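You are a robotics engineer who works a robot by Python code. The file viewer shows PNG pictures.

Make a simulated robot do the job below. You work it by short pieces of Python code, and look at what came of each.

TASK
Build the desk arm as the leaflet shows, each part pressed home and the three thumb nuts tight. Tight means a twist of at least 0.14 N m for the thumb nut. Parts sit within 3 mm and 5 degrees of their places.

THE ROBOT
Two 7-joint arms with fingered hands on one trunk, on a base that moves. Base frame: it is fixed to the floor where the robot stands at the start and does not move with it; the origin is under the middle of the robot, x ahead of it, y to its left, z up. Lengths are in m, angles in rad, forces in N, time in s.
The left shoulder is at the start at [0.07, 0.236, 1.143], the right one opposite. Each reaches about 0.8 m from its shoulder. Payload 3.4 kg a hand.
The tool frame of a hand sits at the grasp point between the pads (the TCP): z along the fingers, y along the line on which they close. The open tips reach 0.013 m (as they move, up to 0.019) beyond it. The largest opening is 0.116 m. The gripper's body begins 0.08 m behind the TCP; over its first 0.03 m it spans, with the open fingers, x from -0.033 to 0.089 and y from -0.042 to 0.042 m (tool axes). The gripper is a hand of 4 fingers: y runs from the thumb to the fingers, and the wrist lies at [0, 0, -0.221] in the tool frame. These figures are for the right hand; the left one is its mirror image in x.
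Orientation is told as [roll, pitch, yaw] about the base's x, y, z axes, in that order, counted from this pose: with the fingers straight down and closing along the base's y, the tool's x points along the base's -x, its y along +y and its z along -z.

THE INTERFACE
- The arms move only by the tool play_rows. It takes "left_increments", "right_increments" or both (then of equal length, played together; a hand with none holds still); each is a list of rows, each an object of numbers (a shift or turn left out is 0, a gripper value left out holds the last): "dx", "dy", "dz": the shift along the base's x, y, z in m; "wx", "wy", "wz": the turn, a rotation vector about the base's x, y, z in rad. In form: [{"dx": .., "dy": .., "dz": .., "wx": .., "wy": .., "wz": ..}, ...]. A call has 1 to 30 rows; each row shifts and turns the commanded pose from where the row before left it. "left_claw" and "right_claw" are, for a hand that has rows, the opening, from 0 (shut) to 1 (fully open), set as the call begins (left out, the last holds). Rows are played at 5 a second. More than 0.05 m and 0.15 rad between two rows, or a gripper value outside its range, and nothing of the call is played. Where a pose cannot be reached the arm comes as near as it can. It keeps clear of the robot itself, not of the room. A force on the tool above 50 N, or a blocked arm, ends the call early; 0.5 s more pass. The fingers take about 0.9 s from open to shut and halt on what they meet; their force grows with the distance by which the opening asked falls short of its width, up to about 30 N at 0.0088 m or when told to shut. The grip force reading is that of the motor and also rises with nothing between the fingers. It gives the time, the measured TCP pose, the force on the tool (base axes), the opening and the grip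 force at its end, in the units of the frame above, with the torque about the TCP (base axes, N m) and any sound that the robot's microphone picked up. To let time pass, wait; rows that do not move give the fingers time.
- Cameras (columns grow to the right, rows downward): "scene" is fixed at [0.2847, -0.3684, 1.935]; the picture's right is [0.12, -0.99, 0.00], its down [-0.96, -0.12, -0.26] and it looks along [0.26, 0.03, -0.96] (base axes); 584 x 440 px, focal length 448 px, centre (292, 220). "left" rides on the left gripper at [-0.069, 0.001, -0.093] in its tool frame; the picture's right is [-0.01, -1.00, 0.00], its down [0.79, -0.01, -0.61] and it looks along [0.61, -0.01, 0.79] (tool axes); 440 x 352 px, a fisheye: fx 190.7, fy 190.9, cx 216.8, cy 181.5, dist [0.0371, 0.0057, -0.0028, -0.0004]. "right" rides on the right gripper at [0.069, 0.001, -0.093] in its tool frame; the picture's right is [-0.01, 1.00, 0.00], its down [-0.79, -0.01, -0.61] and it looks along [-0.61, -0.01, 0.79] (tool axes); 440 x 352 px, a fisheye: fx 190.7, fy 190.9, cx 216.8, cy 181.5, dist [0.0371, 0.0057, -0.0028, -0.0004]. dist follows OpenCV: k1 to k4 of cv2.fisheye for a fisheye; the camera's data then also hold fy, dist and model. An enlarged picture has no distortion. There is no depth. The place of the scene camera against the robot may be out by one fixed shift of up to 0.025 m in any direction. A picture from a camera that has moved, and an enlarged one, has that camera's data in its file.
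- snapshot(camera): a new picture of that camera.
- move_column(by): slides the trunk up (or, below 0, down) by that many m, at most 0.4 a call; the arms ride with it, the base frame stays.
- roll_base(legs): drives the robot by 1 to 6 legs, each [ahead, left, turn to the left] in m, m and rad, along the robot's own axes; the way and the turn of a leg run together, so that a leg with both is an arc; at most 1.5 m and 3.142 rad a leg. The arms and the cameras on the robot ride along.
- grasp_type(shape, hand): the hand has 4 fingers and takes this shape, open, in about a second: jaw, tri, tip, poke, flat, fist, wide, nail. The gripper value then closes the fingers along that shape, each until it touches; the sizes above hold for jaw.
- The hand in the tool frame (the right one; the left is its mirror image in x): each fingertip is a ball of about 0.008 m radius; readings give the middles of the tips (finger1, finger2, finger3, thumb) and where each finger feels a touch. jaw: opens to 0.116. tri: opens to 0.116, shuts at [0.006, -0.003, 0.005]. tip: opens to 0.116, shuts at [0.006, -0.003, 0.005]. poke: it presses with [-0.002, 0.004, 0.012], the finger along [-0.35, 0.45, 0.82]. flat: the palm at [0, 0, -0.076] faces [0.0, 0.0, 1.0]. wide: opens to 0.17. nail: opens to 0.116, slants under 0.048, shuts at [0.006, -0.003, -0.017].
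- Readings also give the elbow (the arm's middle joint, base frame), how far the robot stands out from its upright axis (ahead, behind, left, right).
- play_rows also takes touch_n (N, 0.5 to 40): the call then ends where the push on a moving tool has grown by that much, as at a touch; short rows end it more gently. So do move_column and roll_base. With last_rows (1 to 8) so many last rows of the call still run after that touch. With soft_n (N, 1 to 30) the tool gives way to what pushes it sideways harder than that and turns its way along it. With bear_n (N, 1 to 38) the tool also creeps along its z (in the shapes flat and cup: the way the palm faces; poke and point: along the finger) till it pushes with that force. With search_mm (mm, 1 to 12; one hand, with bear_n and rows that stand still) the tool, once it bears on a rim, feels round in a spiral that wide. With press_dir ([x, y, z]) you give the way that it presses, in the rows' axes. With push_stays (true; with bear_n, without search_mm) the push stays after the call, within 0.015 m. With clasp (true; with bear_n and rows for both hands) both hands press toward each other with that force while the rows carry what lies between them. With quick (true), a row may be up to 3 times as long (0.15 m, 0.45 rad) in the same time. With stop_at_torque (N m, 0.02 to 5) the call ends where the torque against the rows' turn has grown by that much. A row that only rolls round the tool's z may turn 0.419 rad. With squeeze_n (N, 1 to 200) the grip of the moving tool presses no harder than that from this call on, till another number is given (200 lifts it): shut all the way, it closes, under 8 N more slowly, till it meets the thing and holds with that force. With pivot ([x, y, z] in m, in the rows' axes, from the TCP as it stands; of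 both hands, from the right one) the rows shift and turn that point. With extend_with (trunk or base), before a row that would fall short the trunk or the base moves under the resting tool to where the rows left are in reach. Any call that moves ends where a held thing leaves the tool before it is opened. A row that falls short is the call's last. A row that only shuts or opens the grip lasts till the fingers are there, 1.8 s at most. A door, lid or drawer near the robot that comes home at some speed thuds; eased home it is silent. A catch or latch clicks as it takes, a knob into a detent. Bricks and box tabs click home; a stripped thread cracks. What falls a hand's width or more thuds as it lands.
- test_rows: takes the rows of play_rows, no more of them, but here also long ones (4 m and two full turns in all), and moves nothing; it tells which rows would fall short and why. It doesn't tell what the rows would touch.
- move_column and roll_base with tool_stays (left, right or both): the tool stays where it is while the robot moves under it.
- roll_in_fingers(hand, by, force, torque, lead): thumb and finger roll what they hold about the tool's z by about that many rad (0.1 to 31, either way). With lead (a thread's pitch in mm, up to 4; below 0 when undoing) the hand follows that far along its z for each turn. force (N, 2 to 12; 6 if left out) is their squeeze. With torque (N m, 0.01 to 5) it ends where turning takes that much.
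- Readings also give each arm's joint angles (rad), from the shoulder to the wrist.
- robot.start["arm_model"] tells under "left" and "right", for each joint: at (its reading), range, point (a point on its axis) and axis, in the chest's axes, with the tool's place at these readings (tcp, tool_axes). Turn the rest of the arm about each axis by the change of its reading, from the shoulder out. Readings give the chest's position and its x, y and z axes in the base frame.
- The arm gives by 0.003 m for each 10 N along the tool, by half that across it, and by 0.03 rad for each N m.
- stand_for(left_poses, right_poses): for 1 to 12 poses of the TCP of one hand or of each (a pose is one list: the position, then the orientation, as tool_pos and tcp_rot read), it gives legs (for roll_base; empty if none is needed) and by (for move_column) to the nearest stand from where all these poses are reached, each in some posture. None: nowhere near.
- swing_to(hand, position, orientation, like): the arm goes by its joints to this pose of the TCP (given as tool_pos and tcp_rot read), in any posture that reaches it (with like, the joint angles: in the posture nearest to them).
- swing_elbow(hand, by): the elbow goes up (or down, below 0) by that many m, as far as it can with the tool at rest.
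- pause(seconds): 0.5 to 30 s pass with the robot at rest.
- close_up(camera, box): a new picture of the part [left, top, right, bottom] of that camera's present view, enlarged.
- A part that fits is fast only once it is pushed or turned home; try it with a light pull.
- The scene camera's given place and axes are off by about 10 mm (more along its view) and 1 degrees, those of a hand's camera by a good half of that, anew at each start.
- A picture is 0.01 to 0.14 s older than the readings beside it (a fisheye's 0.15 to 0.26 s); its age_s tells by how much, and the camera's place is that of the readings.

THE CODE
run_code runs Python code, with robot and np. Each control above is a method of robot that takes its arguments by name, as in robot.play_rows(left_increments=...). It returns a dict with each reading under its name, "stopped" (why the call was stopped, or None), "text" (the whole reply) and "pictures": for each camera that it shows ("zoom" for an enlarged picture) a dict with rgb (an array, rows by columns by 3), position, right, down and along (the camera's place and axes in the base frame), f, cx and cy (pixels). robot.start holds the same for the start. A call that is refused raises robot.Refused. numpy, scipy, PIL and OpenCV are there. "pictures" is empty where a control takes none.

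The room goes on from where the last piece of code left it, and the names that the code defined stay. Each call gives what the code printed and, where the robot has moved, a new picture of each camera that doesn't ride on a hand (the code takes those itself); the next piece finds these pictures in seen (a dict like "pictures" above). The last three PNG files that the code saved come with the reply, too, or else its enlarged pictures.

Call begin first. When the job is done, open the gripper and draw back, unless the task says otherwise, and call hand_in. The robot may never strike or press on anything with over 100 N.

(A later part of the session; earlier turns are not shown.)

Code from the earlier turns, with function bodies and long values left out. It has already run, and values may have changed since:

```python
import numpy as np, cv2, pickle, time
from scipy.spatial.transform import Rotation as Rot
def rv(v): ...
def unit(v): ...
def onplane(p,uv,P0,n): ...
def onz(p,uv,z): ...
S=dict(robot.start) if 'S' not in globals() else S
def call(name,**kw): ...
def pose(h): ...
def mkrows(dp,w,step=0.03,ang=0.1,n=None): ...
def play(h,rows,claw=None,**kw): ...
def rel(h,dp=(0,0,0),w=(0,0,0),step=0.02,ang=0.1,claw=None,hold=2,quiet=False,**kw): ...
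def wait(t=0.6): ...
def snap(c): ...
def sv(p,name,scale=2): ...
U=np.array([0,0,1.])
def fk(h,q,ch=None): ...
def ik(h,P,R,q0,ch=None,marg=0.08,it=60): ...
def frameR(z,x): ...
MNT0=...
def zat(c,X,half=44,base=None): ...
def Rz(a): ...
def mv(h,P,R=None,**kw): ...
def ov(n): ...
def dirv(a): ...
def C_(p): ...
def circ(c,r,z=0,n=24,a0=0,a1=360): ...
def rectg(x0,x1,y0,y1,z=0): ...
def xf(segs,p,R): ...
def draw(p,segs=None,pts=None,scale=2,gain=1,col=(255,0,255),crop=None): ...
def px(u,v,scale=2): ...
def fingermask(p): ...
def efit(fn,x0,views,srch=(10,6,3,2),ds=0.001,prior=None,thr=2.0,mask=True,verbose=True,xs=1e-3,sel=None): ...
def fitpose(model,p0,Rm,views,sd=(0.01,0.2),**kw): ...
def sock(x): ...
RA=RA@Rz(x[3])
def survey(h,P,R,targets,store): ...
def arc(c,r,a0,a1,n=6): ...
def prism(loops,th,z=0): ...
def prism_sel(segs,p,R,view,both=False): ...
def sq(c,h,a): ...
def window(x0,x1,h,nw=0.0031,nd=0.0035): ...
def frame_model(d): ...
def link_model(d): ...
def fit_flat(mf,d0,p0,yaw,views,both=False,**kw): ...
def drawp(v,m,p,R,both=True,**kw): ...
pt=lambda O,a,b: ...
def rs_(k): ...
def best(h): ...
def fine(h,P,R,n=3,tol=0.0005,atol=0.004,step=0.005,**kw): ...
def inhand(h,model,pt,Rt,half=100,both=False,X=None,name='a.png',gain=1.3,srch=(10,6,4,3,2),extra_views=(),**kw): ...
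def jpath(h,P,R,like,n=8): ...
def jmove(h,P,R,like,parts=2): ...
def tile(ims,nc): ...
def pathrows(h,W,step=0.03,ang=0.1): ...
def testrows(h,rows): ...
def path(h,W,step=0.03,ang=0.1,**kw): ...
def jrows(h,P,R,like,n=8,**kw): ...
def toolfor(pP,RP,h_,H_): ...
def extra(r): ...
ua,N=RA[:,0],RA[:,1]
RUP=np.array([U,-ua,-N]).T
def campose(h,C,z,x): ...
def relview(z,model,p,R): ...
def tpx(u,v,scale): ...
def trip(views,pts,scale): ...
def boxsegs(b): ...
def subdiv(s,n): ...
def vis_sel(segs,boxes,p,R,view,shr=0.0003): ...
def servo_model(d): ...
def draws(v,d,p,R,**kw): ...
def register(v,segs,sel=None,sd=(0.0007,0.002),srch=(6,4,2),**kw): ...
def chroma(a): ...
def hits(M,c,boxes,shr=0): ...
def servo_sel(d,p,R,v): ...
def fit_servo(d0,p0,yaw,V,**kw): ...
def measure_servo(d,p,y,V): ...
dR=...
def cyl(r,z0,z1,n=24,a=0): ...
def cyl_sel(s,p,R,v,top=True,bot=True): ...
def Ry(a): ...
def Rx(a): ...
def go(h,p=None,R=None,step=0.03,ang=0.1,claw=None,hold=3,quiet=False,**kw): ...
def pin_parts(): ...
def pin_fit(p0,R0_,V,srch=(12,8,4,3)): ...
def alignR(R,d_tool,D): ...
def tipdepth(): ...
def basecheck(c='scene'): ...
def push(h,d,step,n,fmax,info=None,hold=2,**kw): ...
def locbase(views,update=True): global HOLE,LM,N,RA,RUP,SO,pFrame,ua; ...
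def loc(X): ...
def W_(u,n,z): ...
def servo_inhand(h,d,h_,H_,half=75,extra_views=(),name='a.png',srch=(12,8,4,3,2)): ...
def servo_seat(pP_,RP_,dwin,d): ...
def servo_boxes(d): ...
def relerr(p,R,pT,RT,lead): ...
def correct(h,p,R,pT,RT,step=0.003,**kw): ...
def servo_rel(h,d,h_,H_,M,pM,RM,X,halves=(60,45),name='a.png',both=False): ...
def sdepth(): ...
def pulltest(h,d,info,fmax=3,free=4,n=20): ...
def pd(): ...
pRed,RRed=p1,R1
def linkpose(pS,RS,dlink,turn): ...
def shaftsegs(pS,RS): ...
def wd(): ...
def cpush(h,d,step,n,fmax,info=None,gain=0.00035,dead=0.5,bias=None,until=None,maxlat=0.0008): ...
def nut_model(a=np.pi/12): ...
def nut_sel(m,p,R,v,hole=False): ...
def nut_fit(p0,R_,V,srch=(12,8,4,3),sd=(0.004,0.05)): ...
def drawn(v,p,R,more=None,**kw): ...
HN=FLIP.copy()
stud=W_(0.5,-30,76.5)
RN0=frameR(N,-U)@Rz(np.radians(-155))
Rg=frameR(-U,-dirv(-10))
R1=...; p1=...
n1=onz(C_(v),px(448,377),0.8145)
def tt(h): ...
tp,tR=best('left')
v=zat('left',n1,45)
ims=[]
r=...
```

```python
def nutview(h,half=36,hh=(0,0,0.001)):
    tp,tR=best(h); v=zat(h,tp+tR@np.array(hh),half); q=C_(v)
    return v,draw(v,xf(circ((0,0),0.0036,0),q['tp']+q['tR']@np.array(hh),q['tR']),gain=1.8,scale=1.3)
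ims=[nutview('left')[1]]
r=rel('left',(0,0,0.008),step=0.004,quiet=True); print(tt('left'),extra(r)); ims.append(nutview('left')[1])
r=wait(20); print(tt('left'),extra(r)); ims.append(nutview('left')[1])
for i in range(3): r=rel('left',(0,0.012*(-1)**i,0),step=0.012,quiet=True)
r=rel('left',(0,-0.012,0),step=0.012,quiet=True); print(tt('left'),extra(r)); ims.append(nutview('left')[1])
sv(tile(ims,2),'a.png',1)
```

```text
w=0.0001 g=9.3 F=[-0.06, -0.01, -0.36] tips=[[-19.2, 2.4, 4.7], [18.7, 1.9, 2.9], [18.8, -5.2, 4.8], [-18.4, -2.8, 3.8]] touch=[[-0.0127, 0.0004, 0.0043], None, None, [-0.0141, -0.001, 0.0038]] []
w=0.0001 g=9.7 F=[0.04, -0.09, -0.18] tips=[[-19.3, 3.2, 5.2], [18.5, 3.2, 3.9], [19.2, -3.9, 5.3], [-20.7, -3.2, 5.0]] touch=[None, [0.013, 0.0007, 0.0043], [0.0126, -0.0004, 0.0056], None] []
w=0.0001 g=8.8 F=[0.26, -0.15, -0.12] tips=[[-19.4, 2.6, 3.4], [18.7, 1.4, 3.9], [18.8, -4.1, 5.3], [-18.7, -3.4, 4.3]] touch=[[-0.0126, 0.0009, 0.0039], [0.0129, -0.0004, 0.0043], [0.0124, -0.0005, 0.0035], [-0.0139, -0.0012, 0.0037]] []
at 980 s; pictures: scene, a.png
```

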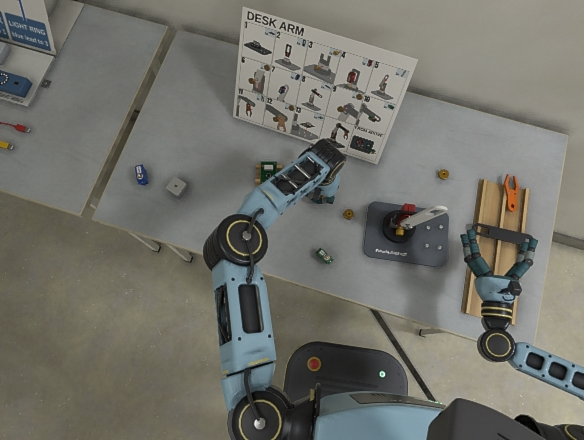

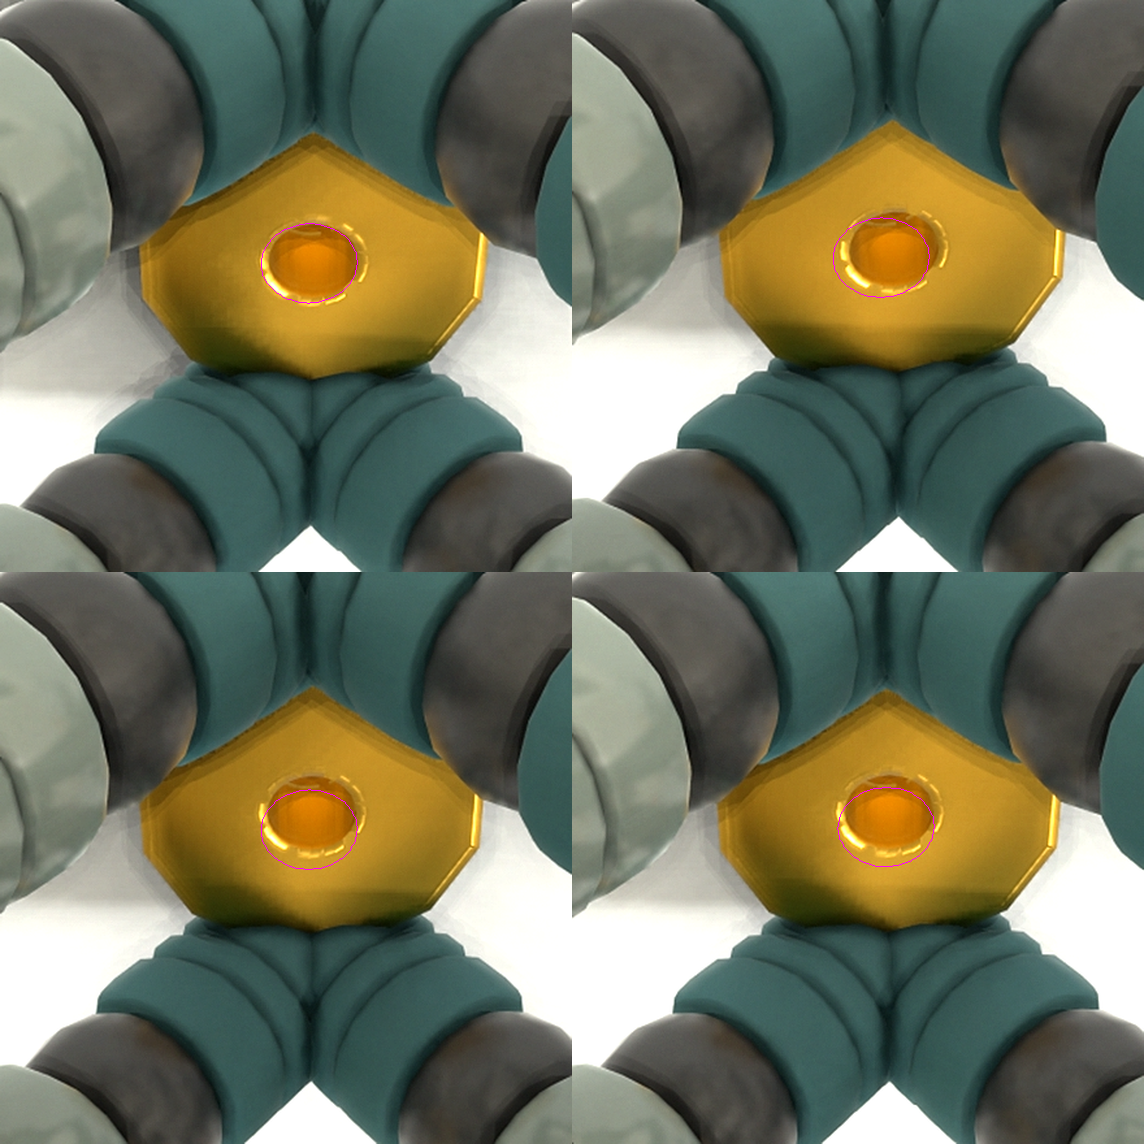

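```python
def seqik(h,W,q=None,n=4,verbose=True):
    q=np.array(S[h+'_joint angles']) if q is None else np.array(q); p,R=pose(h)
    for P,Rr in W:
        w=Rot.from_matrix(Rr@R.T).as_rotvec()
        for t in np.linspace(0,1,n+1)[1:]: q,e=ik(h,p+(np.array(P)-p)*t,rv(w*t)@R,q)
        p,R=np.array(P),Rr; pts=fk(h,q)[2]
        if verbose: print(p.round(3),'z',R[:,2].round(2),'q',q.round(2),'e%.4f'%e,'wr',pts[5].round(2),'el',pts[3].round(2))
    return q
PA=np.array([0.60,-0.30,0.88]); PB=np.array([0.58,-0.44,0.92])
qa=seqik('left',[(PA,Rg)])
qb,e=ik('left',PB,RN0,[0.35,0.6,-1.19,1.9,1.98,1.19,2.65]); print(qb,e)
Wf=[(PA,Rg)]
for t in np.linspace(0,1,9)[1:]:
    p,R,_,_=fk('left',qa+(qb-qa)*t); pl_=PA+(PB-PA)*t
    Wf.append((0.5*p+0.5*pl_,R))
Wf[-1]=(PB,RN0)
seqik('left',Wf); print(testrows('left',pathrows('left',Wf,0.02,0.07)))
```

```text
[ 0.6  -0.3   0.88] z [-0. -0. -1.] q [ 1.77  0.83 -2.13  1.55  1.72 -1.16  2.05] e0.0000 wr [ 0.6 -0.3  1.1] el [ 0.36 -0.15  1.22]
[ 0.2654  0.7379 -1.1622  2.0216  2.0377  1.1469  2.8491] 6.810848069709578e-05
[ 0.6  -0.3   0.88] z [-0. -0. -1.] q [ 1.77  0.83 -2.13  1.55  1.72 -1.16  2.05] e0.0000 wr [ 0.6 -0.3  1.1] el [ 0.36 -0.15  1.22]
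[ 0.595 -0.358  0.865] z [ 0.07 -0.3  -0.95] q [ 1.65  0.91 -2.05  1.62  1.84 -0.92  2.04] e0.0000 wr [ 0.58 -0.29  1.08] el [ 0.35 -0.13  1.2 ]
[ 0.587 -0.411  0.864] z [ 0.14 -0.57 -0.81] q [ 1.5   0.99 -1.95  1.68  2.03 -0.67  1.97] e0.0000 wr [ 0.56 -0.28  1.04] el [ 0.33 -0.12  1.17]
[ 0.581 -0.453  0.875] z [ 0.24 -0.77 -0.59] q [ 1.27  1.04 -1.78  1.73  2.33 -0.45  1.82] e0.0000 wr [ 0.53 -0.28  1.01] el [ 0.32 -0.11  1.14]
[ 0.58  -0.48   0.892] z [ 0.39 -0.85 -0.35] q [ 0.88  1.06 -1.44  1.79  2.72 -0.29  1.55] e0.0000 wr [ 0.49 -0.29  0.97] el [ 0.29 -0.11  1.09]
[ 0.583 -0.491  0.909] z [ 0.58 -0.8  -0.14] q [ 0.28  0.92 -0.85  1.86  2.78 -0.19  1.5 ] e0.0001 wr [ 0.45 -0.31  0.94] el [ 0.23 -0.12  1.02]
[ 0.587 -0.486  0.921] z [ 0.77 -0.63  0.  ] q [-0.1   0.62 -0.49  1.93  2.78 -0.08  1.47] e0.0000 wr [ 0.42 -0.35  0.92] el [ 0.16 -0.18  0.96]
[ 0.588 -0.467  0.925] z [ 0.93 -0.36  0.05] q [-0.33  0.2  -0.29  1.99  2.74 -0.    1.39] e0.0000 wr [ 0.38 -0.39  0.91] el [ 0.1  -0.28  0.93]
[ 0.58 -0.44  0.92] z [ 1.   -0.03  0.  ] q [-0.5  -0.32 -0.16  2.02  2.64 -0.02  1.28] e0.0000 wr [ 0.36 -0.43  0.92] el [ 0.06 -0.41  0.95]
every row is in reach
left fingertips at the last pose, as now bent (base frame): [[0.584, -0.436, 0.902], [0.584, -0.451, 0.937], [0.585, -0.446, 0.939], [0.584, -0.43, 0.905]]
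at 980 s; pictures: scene
```

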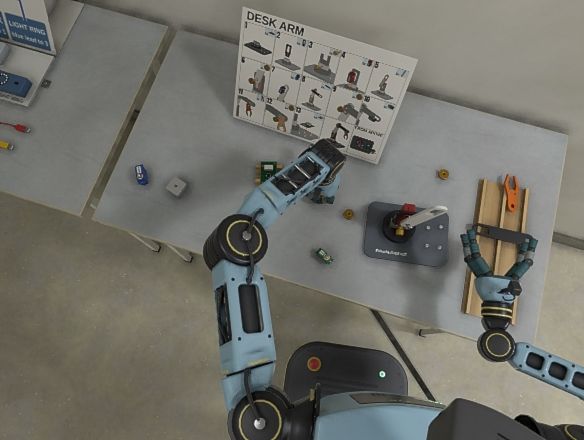

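```python
PA=np.array([0.60,-0.23,0.90]); PB=np.array([0.63,-0.33,0.92])
qa=seqik('left',[(PA,Rg)])
RB0=frameR(dirv(-5),-U)@Rz(np.radians(-125))
qb,e=ik('left',PB,RB0,[0.45,0.9,-1.19,1.9,1.9,0.9,2.3]); print(qb,e)
Wf=[(PA,Rg)]+[fk('left',qa+(qb-qa)*t)[:2] for t in np.linspace(0,1,11)[1:]]
seqik('left',Wf); print(testrows('left',pathrows('left',Wf,0.02,0.07)))
```

```text
[ 0.6  -0.23  0.9 ] z [-0. -0. -1.] q [ 1.81  0.98 -2.13  1.52  1.73 -1.22  1.87] e0.0000 wr [ 0.6  -0.23  1.12] el [ 0.33 -0.12  1.22]
[ 0.3551  1.0722 -1.117   1.946   2.0389  0.8815  2.6996] 7.767042942586583e-06
[ 0.6  -0.23  0.9 ] z [-0. -0. -1.] q [ 1.81  0.98 -2.13  1.52  1.73 -1.22  1.87] e0.0000 wr [ 0.6  -0.23  1.12] el [ 0.33 -0.12  1.22]
[ 0.609 -0.289  0.871] z [ 0.09 -0.19 -0.98] q [ 1.71  0.98 -2.09  1.56  1.79 -0.99  1.95] e0.0000 wr [ 0.59 -0.25  1.09] el [ 0.34 -0.12  1.2 ]
[ 0.614 -0.344  0.855] z [ 0.18 -0.37 -0.91] q [ 1.61  0.98 -2.04  1.6   1.86 -0.76  2.02] e0.0000 wr [ 0.57 -0.26  1.06] el [ 0.34 -0.12  1.19]
[ 0.619 -0.39   0.851] z [ 0.28 -0.53 -0.8 ] q [ 1.51  0.98 -2.    1.65  1.93 -0.53  2.08] e0.0000 wr [ 0.56 -0.27  1.03] el [ 0.34 -0.12  1.17]
[ 0.624 -0.425  0.857] z [ 0.39 -0.64 -0.67] q [ 1.39  0.99 -1.94  1.69  2.02 -0.3   2.11] e0.0000 wr [ 0.54 -0.28  1.  ] el [ 0.33 -0.12  1.15]
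[ 0.63  -0.444  0.869] z [ 0.51 -0.69 -0.52] q [ 1.22  1.02 -1.8   1.73  2.15 -0.11  2.08] e0.0000 wr [ 0.52 -0.29  0.98] el [ 0.32 -0.11  1.13]
[ 0.637 -0.449  0.883] z [ 0.63 -0.68 -0.37] q [ 0.89  1.03 -1.47  1.77  2.23  0.02  2.04] e0.0001 wr [ 0.5  -0.3   0.97] el [ 0.29 -0.11  1.09]
[ 0.642 -0.437  0.897] z [ 0.76 -0.61 -0.24] q [ 0.53  1.   -1.1   1.82  2.15  0.13  2.13] e0.0000 wr [ 0.47 -0.3   0.95] el [ 0.26 -0.11  1.05]
[ 0.645 -0.412  0.909] z [ 0.87 -0.48 -0.13] q [ 0.29  0.95 -0.87  1.86  2.02  0.28  2.3 ] e0.0000 wr [ 0.45 -0.31  0.94] el [ 0.23 -0.12  1.03]
[ 0.641 -0.375  0.916] z [ 0.95 -0.31 -0.05] q [ 0.14  0.93 -0.77  1.9   1.97  0.48  2.46] e0.0000 wr [ 0.43 -0.31  0.93] el [ 0.21 -0.12  1.02]
[ 0.63 -0.33  0.92] z [ 0.99 -0.11  0.  ] q [ 0.02  0.93 -0.69  1.95  1.96  0.69  2.57] e0.0000 wr [ 0.41 -0.31  0.92] el [ 0.19 -0.12  1.02]
every row is in reach
left fingertips at the last pose, as now bent (base frame): [[0.636, -0.318, 0.907], [0.633, -0.348, 0.929], [0.634, -0.345, 0.934], [0.636, -0.314, 0.912]]
at 980 s; pictures: scene
```

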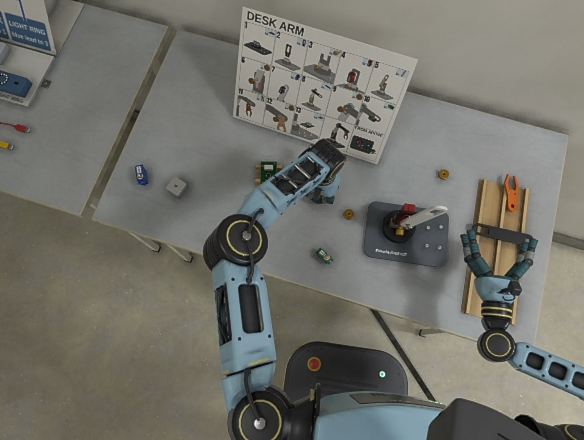

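```python
r=rel('left',(0,0,0.04),step=0.008,quiet=True)
Wf=[(P+np.array([0,0,0.012]),R) for P,R in Wf]
if not r['stopped']: r=path('left',Wf,0.015,0.06)
print(tt('left')); 
sv(nutview('left')[1],'a.png',1)
```

```text
left p=[0.6306, -0.3301, 0.9307] rpy=[-1.567, 0.608, 1.459] F=[0.3, -0.1, -0.8] M=[-0.02, 0.04, 0.02] w=0.0001 g=9.2
   q [0.347, 1.093, -1.101, 1.983, 2.063, 0.881, 2.674] elbow [0.2241, -0.1009, 1.0632]
w=0.0001 g=9.2 F=None tips=[[-18.7, 2.5, 5.2], [19.1, 3.0, 3.6], [19.8, -2.4, 3.6], [-18.7, -3.4, 4.3]] touch=[[-0.0135, 0.0011, 0.0053], None, None, [-0.0128, -0.0007, 0.0042]]
at 997 s; pictures: scene, a.png
```

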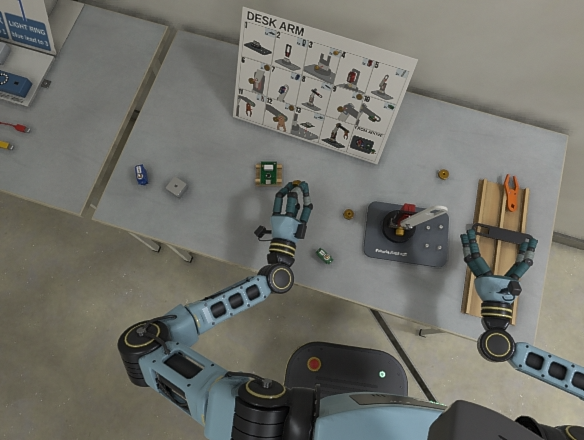

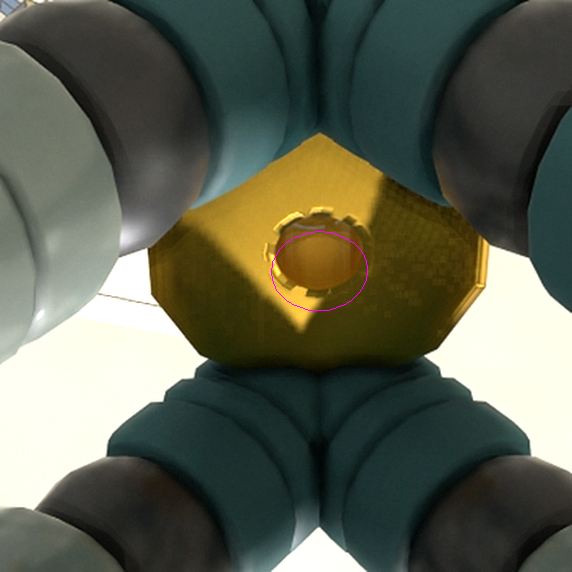

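```python
def obs_pose(h,C,z,x):
    R=frameR(z,x); return np.array(C)-R@MNT0[h][0],R
zd=unit(-ua*np.cos(0.25)+N*0.12-U*np.sin(0.25))
OBS5=obs_pose('right',W_(185,-38,125),zd,U); print(OBS5[0],loc(OBS5[0]))
mid=(np.array([0.53,-0.76,0.93]),frameR(dirv(40),U))
seqik('right',[mid,OBS5])
r=path('right',[mid,OBS5],0.03,0.12,claw=0.1,squeeze_n=200); wait(0.5)
v=zat('right',stud,30)
print(pRed,loc(pRed),np.degrees(RA.T@Rot.from_matrix(RRed@RUP.T).as_rotvec()))
sv(tile([draws(v,dR,pRed,RRed,gain=1.6),draw(snap('right'),gain=1.5)],2),'a.png',1); print(tt('left'))
```

```text
[ 0.5622 -0.7074  0.8776] [112.2 -30.   35.3]
[ 0.53 -0.76  0.93] z [0.78 0.62 0.  ] q [ 0.53  1.35 -1.42  2.02  1.2   0.66  1.33] e0.0000 wr [ 0.36 -0.9   0.93] el [ 0.19 -1.06  1.13]
[ 0.562 -0.707  0.878] z [ 0.15  0.96 -0.25] q [ 1.11  0.95 -1.78  1.38 -0.01  0.91  2.54] e0.0000 wr [ 0.53 -0.92  0.93] el [ 0.3  -1.01  1.11]
right p=[0.5626, -0.7075, 0.8785] rpy=[-0.001, 1.326, -1.725] F=[0.1, 0.2, -0.4] M=[0.01, -0.01, 0.02] w=0.0111 g=0.0
   q [1.148, 0.948, -1.841, 1.384, 0.04, 0.904, 2.51] elbow [0.3026, -1.0091, 1.1177]
[ 0.5829 -0.5963  0.9187] [  0.5 -12.8  76.4] [-1.4543 -0.1112  1.1221]
w=0.0001 g=8.3 F=[-0.27, 0.3, -0.35] tips=[[-19.5, 3.4, 4.6], [19.1, 3.0, 3.6], [18.7, -3.6, 3.6], [-19.6, -2.7, 4.8]] touch=[None, [0.0125, 0.0009, 0.0041], [0.0127, -0.0009, 0.0043], None]
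at 1001 s; pictures: scene, a.png
```

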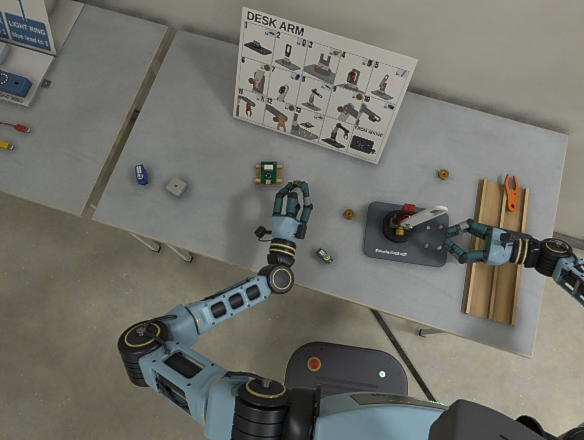

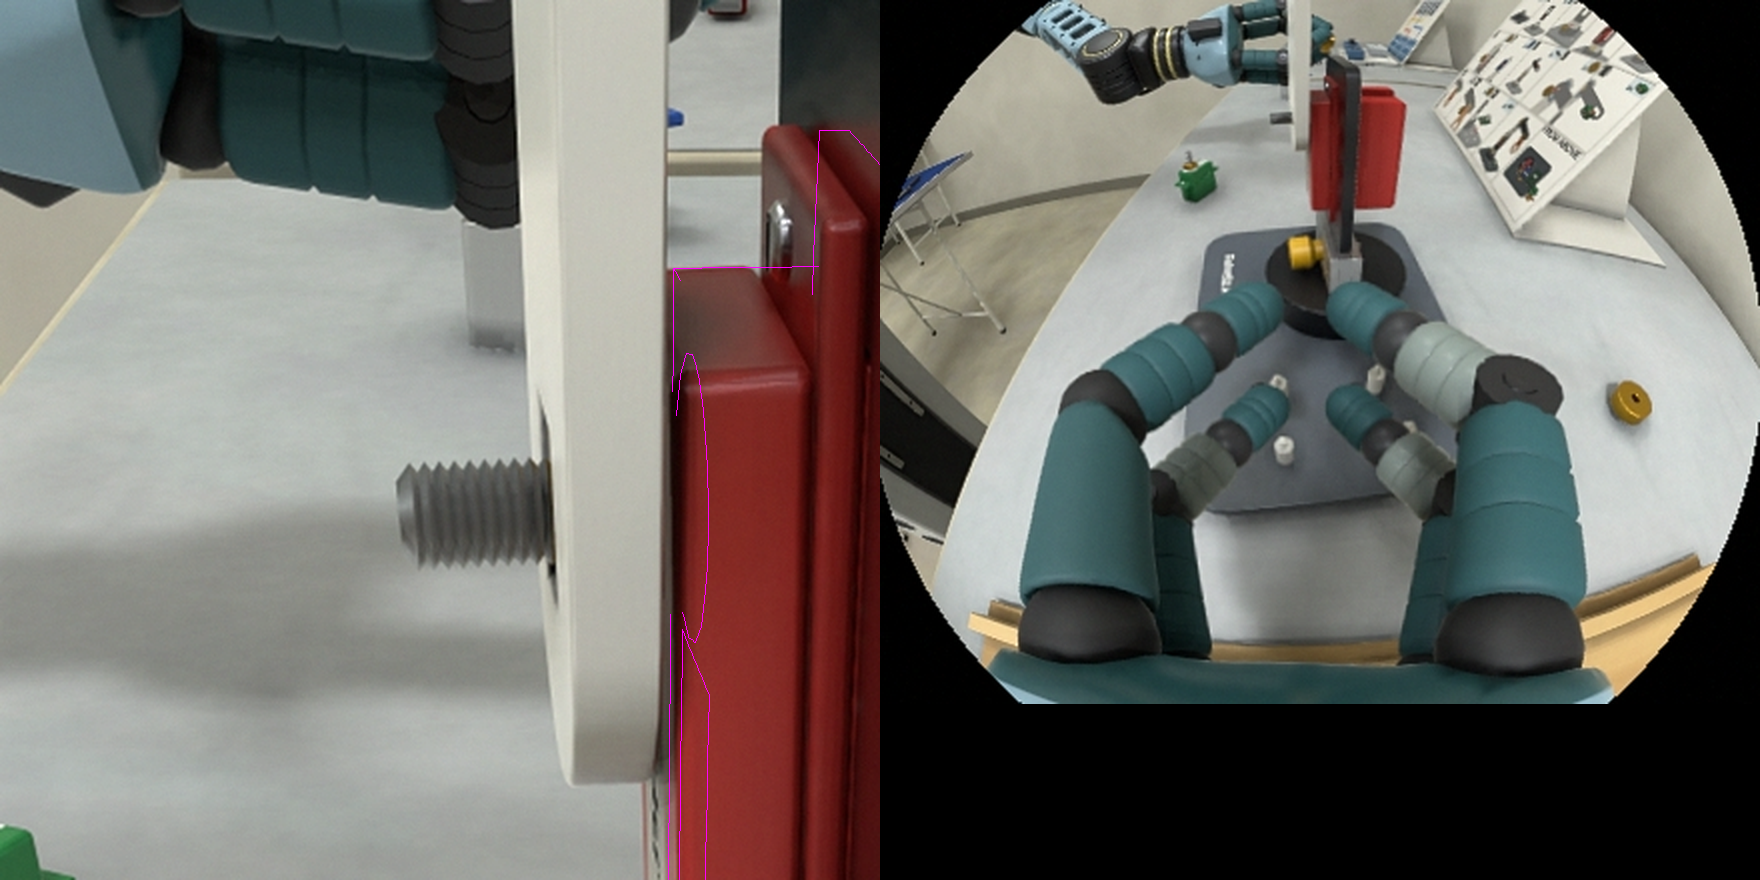

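```python
q=C_(v); P0=W_(0.5,0,0)
tipc=onplane(q,px(404,515),P0,ua); basec=onplane(q,px(548,513),P0,ua); print(loc(tipc),loc(basec))
e1=onplane(q,px(557,10),W_(16.4+9,0,0),ua); 
print([loc(onplane(q,px(*a),P0,ua)) for a in ((409,463),(418,567),(533,459),(537,566))])
stud=tipc
Pn=stud-N*(0.017+0.025)
Wn=[(np.array([0.53,-0.42,0.965]),frameR(N,-U)@Rz(np.radians(-130))),(Pn+[-0.01,0.03,0.045],frameR(N,-U)@Rz(np.radians(-150))),(Pn,frameR(N,-U)@Rz(np.radians(-150)))]
seqik('left',Wn); print(testrows('left',pathrows('left',Wn)))
```

```text
[  0.5 -32.6  76.5] [  0.5 -23.   76.2]
[array([  0.5, -32. ,  79.3]), array([  0.5, -32. ,  73.5]), array([  0.5, -23.8,  79.2]), array([  0.5, -23.9,  73.2])]
[ 0.53  -0.42   0.965] z [ 1.   -0.03  0.  ] q [ 0.21  0.9  -1.2   2.28  2.04  1.26  2.36] e0.0000 wr [ 0.31 -0.41  0.97] el [ 0.21 -0.13  1.02]
[ 0.511 -0.564  0.964] z [ 1.   -0.03  0.  ] q [ 0.22  0.35 -1.3   2.02  1.91  1.35  2.45] e0.0000 wr [ 0.29 -0.56  0.96] el [ 0.22 -0.26  0.94]
[ 0.521 -0.594  0.919] z [ 1.   -0.03  0.  ] q [ 0.24  0.23 -1.33  1.77  1.86  1.33  2.59] e0.0000 wr [ 0.3  -0.59  0.92] el [ 0.23 -0.29  0.94]
every row is in reach
left fingertips at the last pose, as now bent (base frame): [[0.526, -0.588, 0.9], [0.525, -0.607, 0.933], [0.525, -0.601, 0.937], [0.527, -0.582, 0.902]]
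at 1001 s; pictures: scene
```

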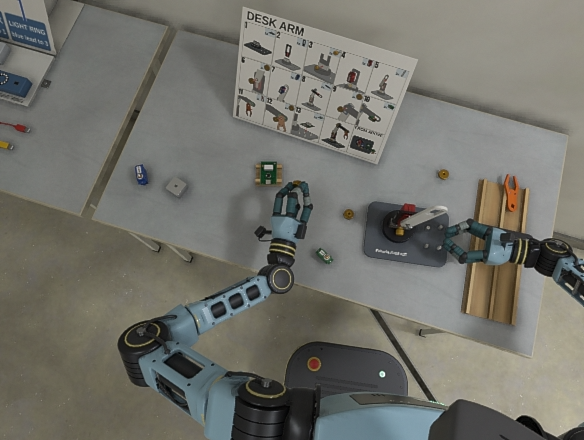

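```python
r=path('left',Wn,0.015,0.07); wait(0.5); print(tt('left'))
tp,tR=best('left'); print(loc(tp))
v=zat('right',stud-N*0.015,40); vl=zat('left',tp+tR@[0,0,0.015],60)
def nut_full(a=np.pi/12): return np.concatenate([cyl(.0132,-.0088,0,12,a),cyl(.0065,-.0135,-.0088,12,a),circ((0,0),.0036,0,12)])
hN=np.array([0,0,0.0035])
def studsegs(tip,ax=None): return xf(cyl(0.003,-0.009,0,12),tip,frameR(-(N if ax is None else ax),U))
sg_=np.concatenate([xf(nut_full(),tp+tR@hN,tR@HN),studsegs(stud)])
sv(tile([draw(v,sg_,gain=1.6),draw(vl,sg_,gain=1.6)],2),'a.png',1)
```

```text
left p=[0.5213, -0.5936, 0.9183] rpy=[-1.564, 1.048, 1.544] F=[0.0, -0.2, -0.2] M=[0.02, 0.03, -0.01] w=0.0001 g=10.7
   q [0.211, 0.241, -1.311, 1.791, 1.85, 1.314, 2.578] elbow [0.2244, -0.2898, 0.9329]
w=0.0001 g=10.5 F=[-0.19, -0.05, -0.28] tips=[[-19.5, 3.4, 4.6], [19.1, 3.0, 3.6], [19.3, -3.8, 4.0], [-19.6, -2.9, 4.0]] touch=[[-0.0137, 0.0008, 0.0053], [0.013, -0.0001, 0.0032], [0.0129, -0.0004, 0.0039], [-0.0144, -0.0018, 0.0036]]
[  0.8 -74.2  76.9]
at 1008 s; pictures: scene, a.png
```

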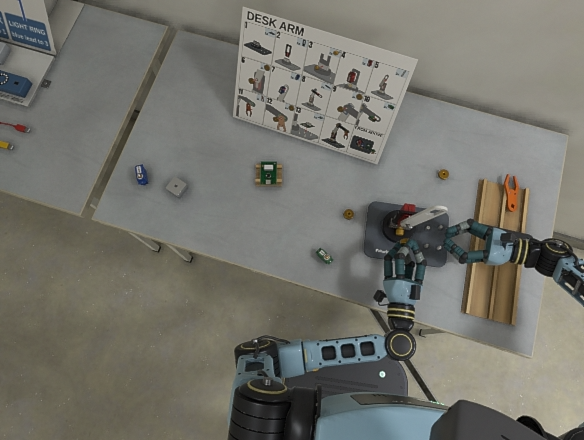

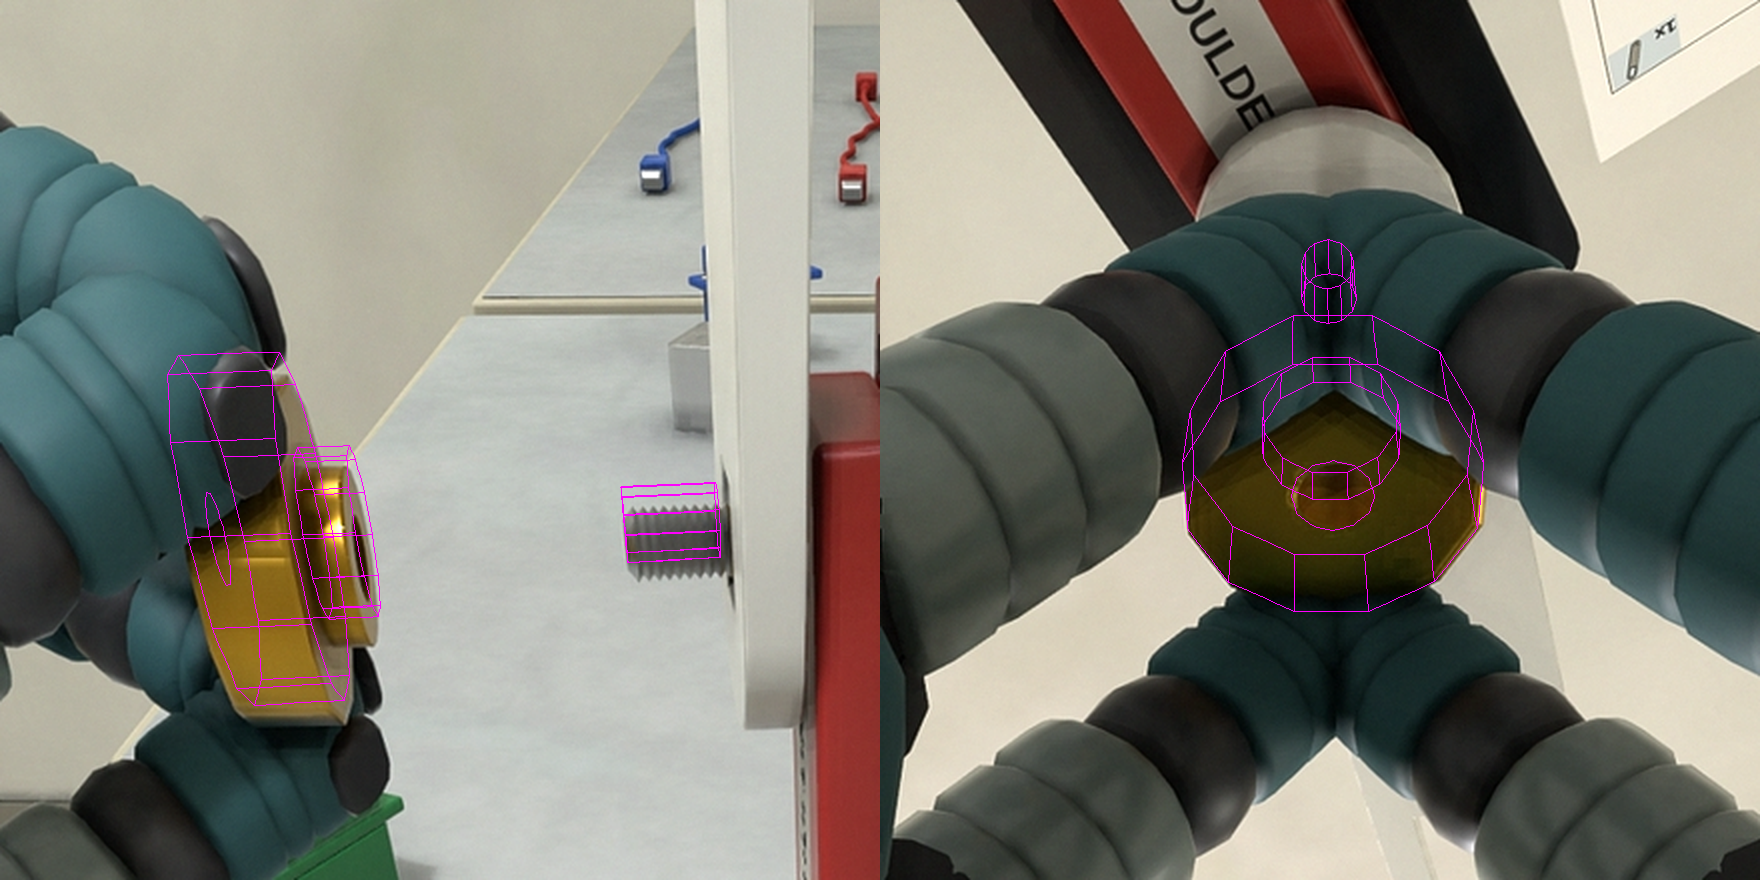

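```python
r=rel('left',N*0.0205,step=0.004,touch_n=2,hold=3,quiet=True); print(tt('left'))
tp,tR=best('left'); print(loc(tp))
v=zat('right',stud-N*0.003,28); vl=zat('left',tp+tR@[0,0,0.015],50)
sg_=np.concatenate([xf(circ((0,0),0.0065,-0.0135),tp+tR@hN,tR@HN),studsegs(stud)[:12],xf(circ((0,0),0.0164,0),stud+N*0.0095,RUP)])
sv(tile([draw(v,sg_,gain=1.6),draw(vl,sg_,gain=1.6)],2),'a.png',1)
```

```text
w=0.0001 g=8.4 F=[0.12, 0.05, -0.09] tips=[[-19.0, 3.2, 4.8], [19.1, 3.0, 3.6], [18.3, -2.9, 4.5], [-19.6, -2.9, 4.0]] touch=[[-0.0129, 0.0014, 0.005], [0.013, 0.0012, 0.0038], [0.0134, -0.0006, 0.0063], [-0.0143, -0.0013, 0.0039]]
[  0.2 -52.9  76.1]
at 1010 s; pictures: scene, a.png
```

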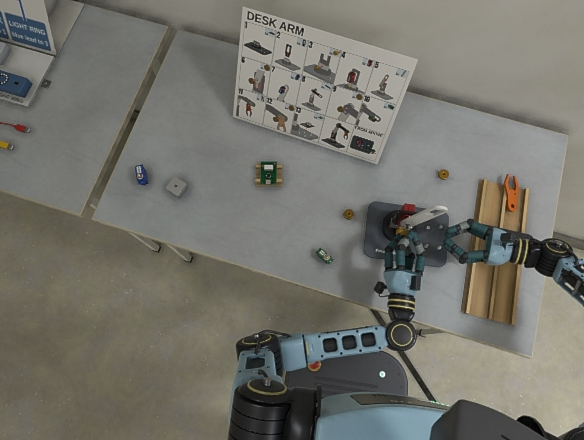

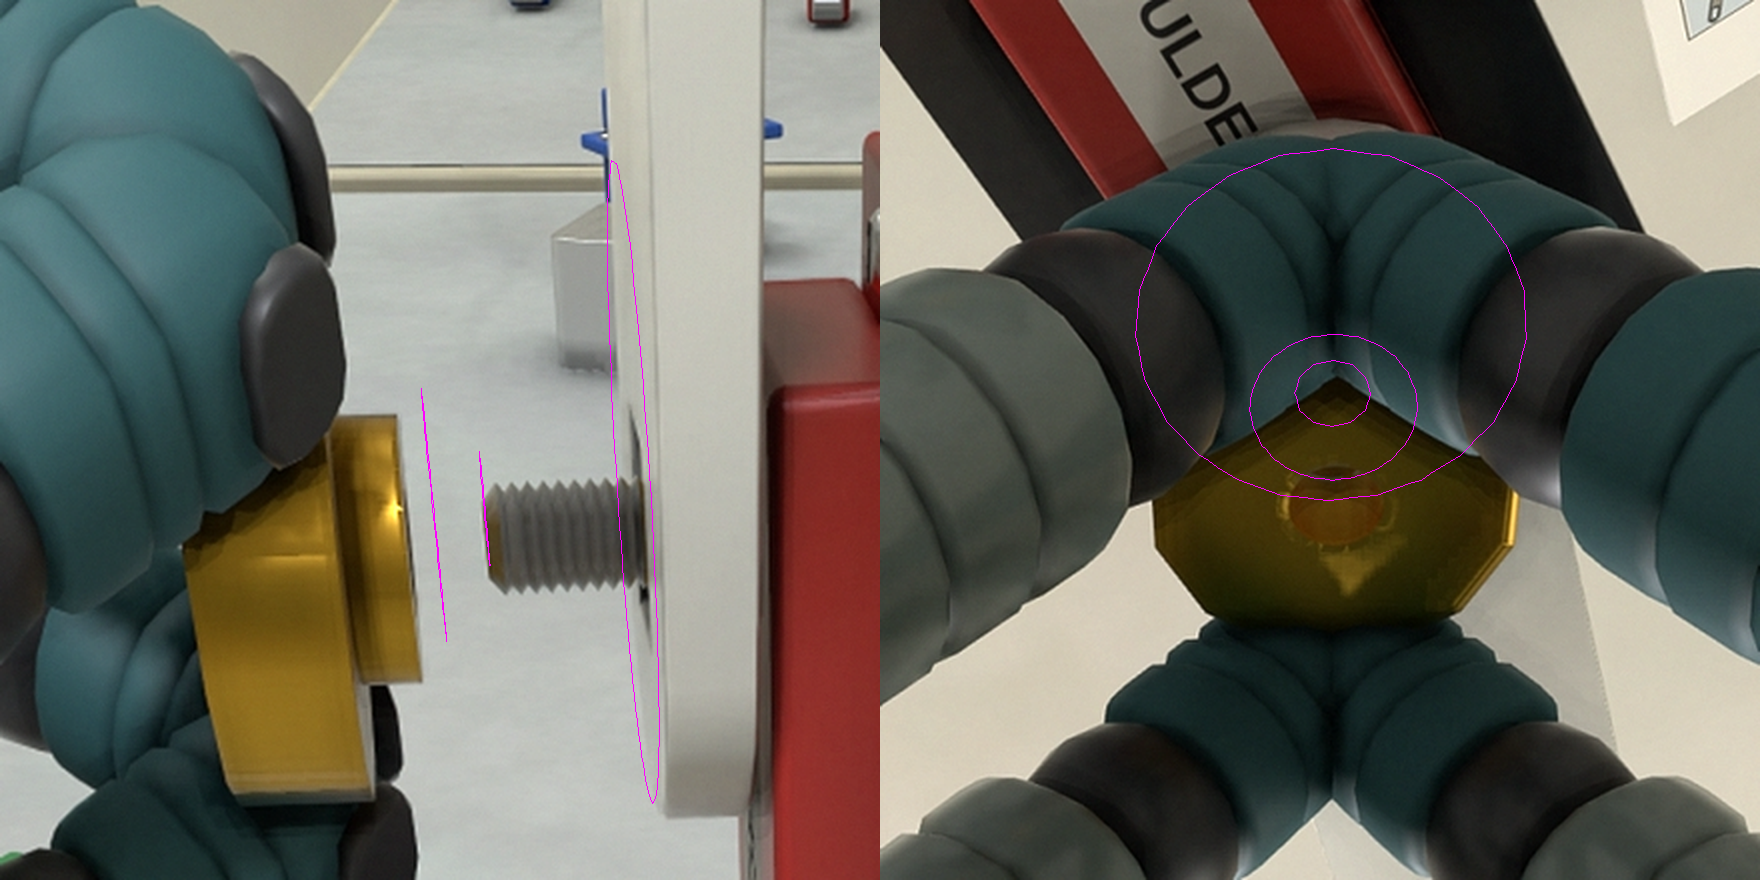

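```python
r=rel('left',N*0.002+U*0.0005,step=0.003,hold=3,quiet=True)
r=push('left',N,0.0015,7,1.8,info=lambda:loc(best('left')[0]),hold=3)
print(tt('left'))
v=zat('right',stud-N*0.003,28); vl=nutview('left')[1]
sv(tile([draw(v,gain=1.6),vl],2),'a.png',1)
```

```text
0 [ -0.3 -50.3  77.5] F [0.4 0.  0. ] M [0.03, -0.04, 0.01]
   1 [ -0.2 -48.6  76.7] F [ 0.1 -0.3 -0.2] M [-0.01, 0.0, 0.01]
   2 [ -0.5 -47.   75.8] F [ 0.3  0.1 -0.1] M [-0.03, -0.05, -0.03]
   3 [ -1.  -45.4  77.3] F [ 0.  -0.1 -0.1] M [0.01, 0.04, 0.05]
   4 [ -0.5 -44.6  76.3] F [-0.1 -0.  -0.2] M [0.0, 0.01, -0.06]
   5 [ -1.6 -42.2  76.6] F [ 0.   0.3 -0.7] M [0.0, -0.04, 0.03]
   6 [ -0.8 -41.2  76.9] F [ 0.7 -0.4  0.5] M [0.0, -0.01, 0.0]
w=0.0001 g=11.6 F=[-0.38, -0.7, 0.55] tips=[[-18.6, 3.1, 2.9], [19.1, 3.0, 3.6], [18.8, -3.5, 4.0], [-19.2, -2.9, 4.1]] touch=[[-0.0129, 0.0001, 0.0042], [0.012, 0.0006, 0.0037], [0.0128, -0.0011, 0.0039], [-0.0124, -0.0016, 0.0038]]
at 1022 s; pictures: scene, a.png
```

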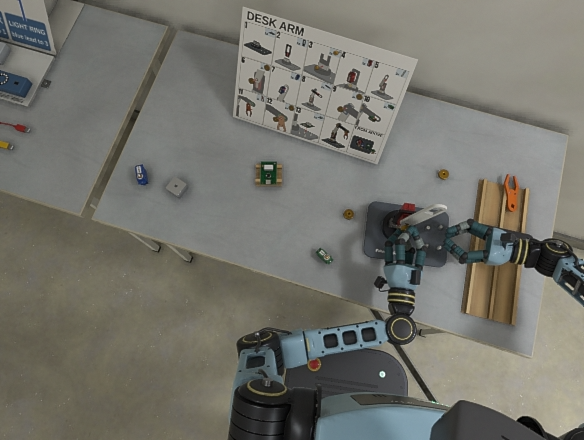

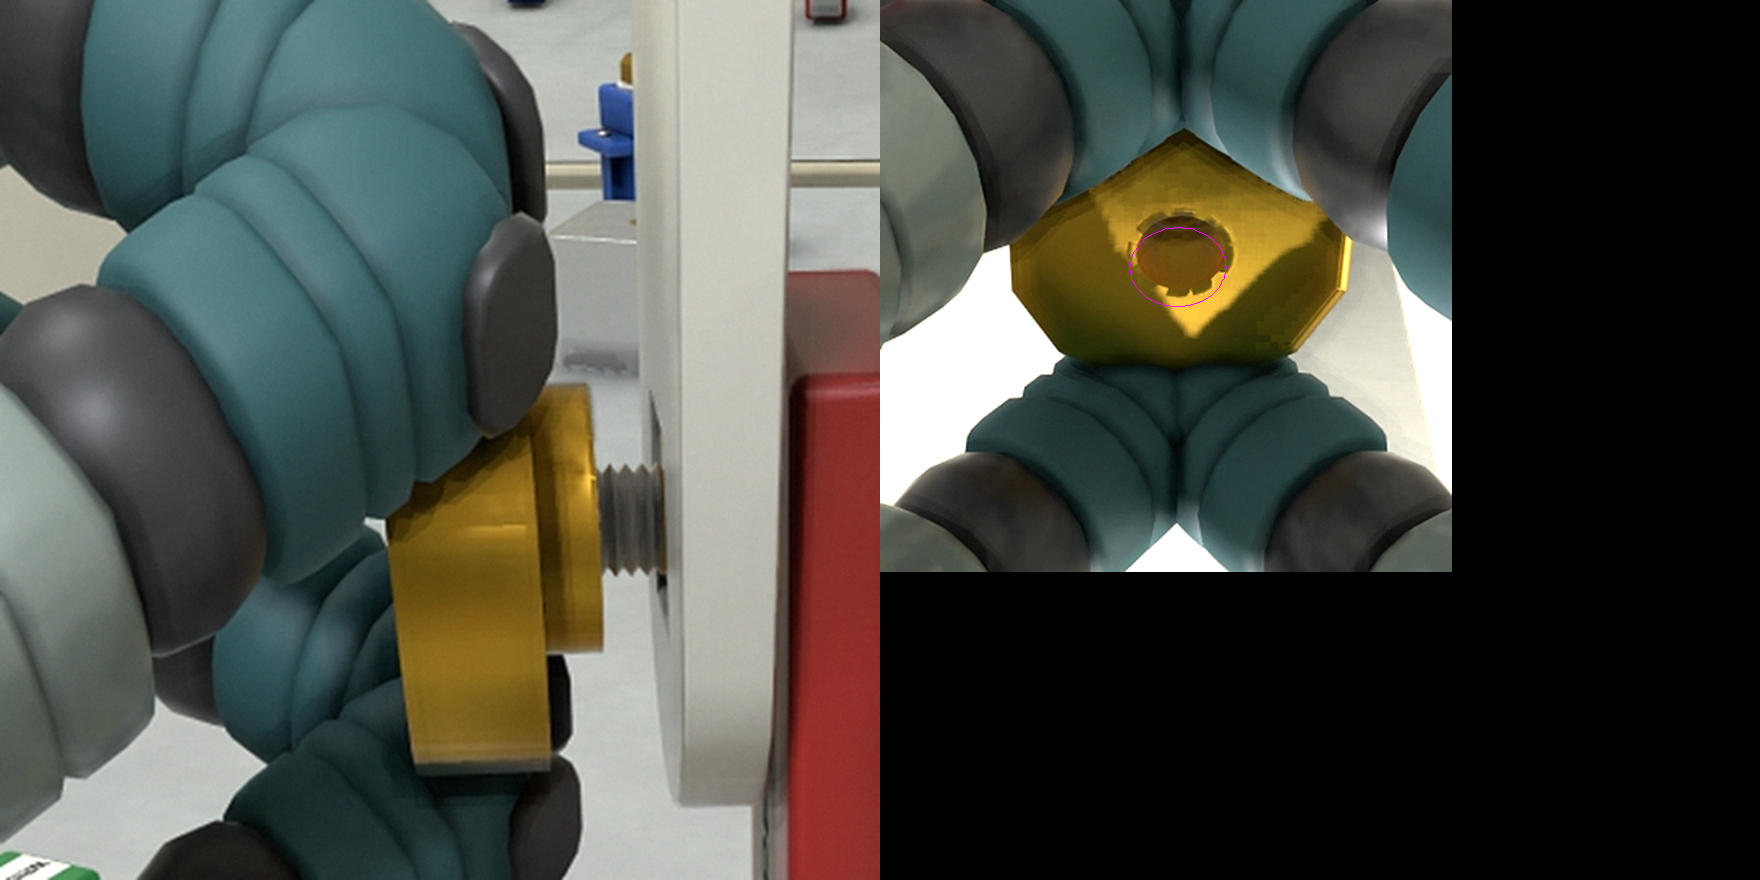

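```python
def turn(h,ang,row=0.2,pre=0,**kw):
    ax=pose(h)[1][:,2] if 'axis' not in kw else kw.pop('axis')
    r=play(h,[{}]*pre+mkrows([0,0,0],ax*ang,ang=row)+[{}]*2,**kw)
    print('turn',ang,'q7',S[h+'_joint angles'][6],'at',loc(best(h)[0]),'F',(RA.T@S.get(h+'_mean force',S[h+'_wrist_force'])).round(1),'M',(RA.T@S[h+'_moment']).round(2),*extra(r)); return r
def sideview(X=None,half=24,h='right',**kw): return draw(zat(h,stud+N*0.003 if X is None else X,half),gain=1.6,scale=1.4,**kw)
r=play('left',[{}]*8,bear_n=2); print(loc(best('left')[0]),S.get('left_mean force'),extra(r)); ims=[sideview()]
r=turn('left',np.pi/2,bear_n=2,stop_at_torque=0.15); ims.append(sideview())
if not r['stopped']: r=turn('left',np.pi/2,bear_n=2,stop_at_torque=0.15); ims.append(sideview())
ims.append(nutview('left')[1])
sv(tile(ims,2),'a.png',1); print(tt('left'))
```

```text
[  0.4 -38.7  77.6] [-0.85, -0.65, 1.47] []
turn 1.5707963267948966 q7 1.051 at [ -0.6 -38.4  76.7] F [-0.3 -1.9  0.2] M [-0.03 -0.01 -0.03]
turn 1.5707963267948966 q7 -0.485 at [  0.2 -38.1  76.2] F [-0.3 -2.3  2.9] M [-0.02 -0.02 -0.01]
w=0.0001 g=12.2 F=[-2.26, 0.37, 2.9] tips=[[-19.4, 5.9, 6.0], [19.0, 1.5, 3.8], [18.5, -6.5, 5.1], [-18.4, -0.6, 3.1]] touch=None
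at 1029 s; pictures: scene, a.png
```

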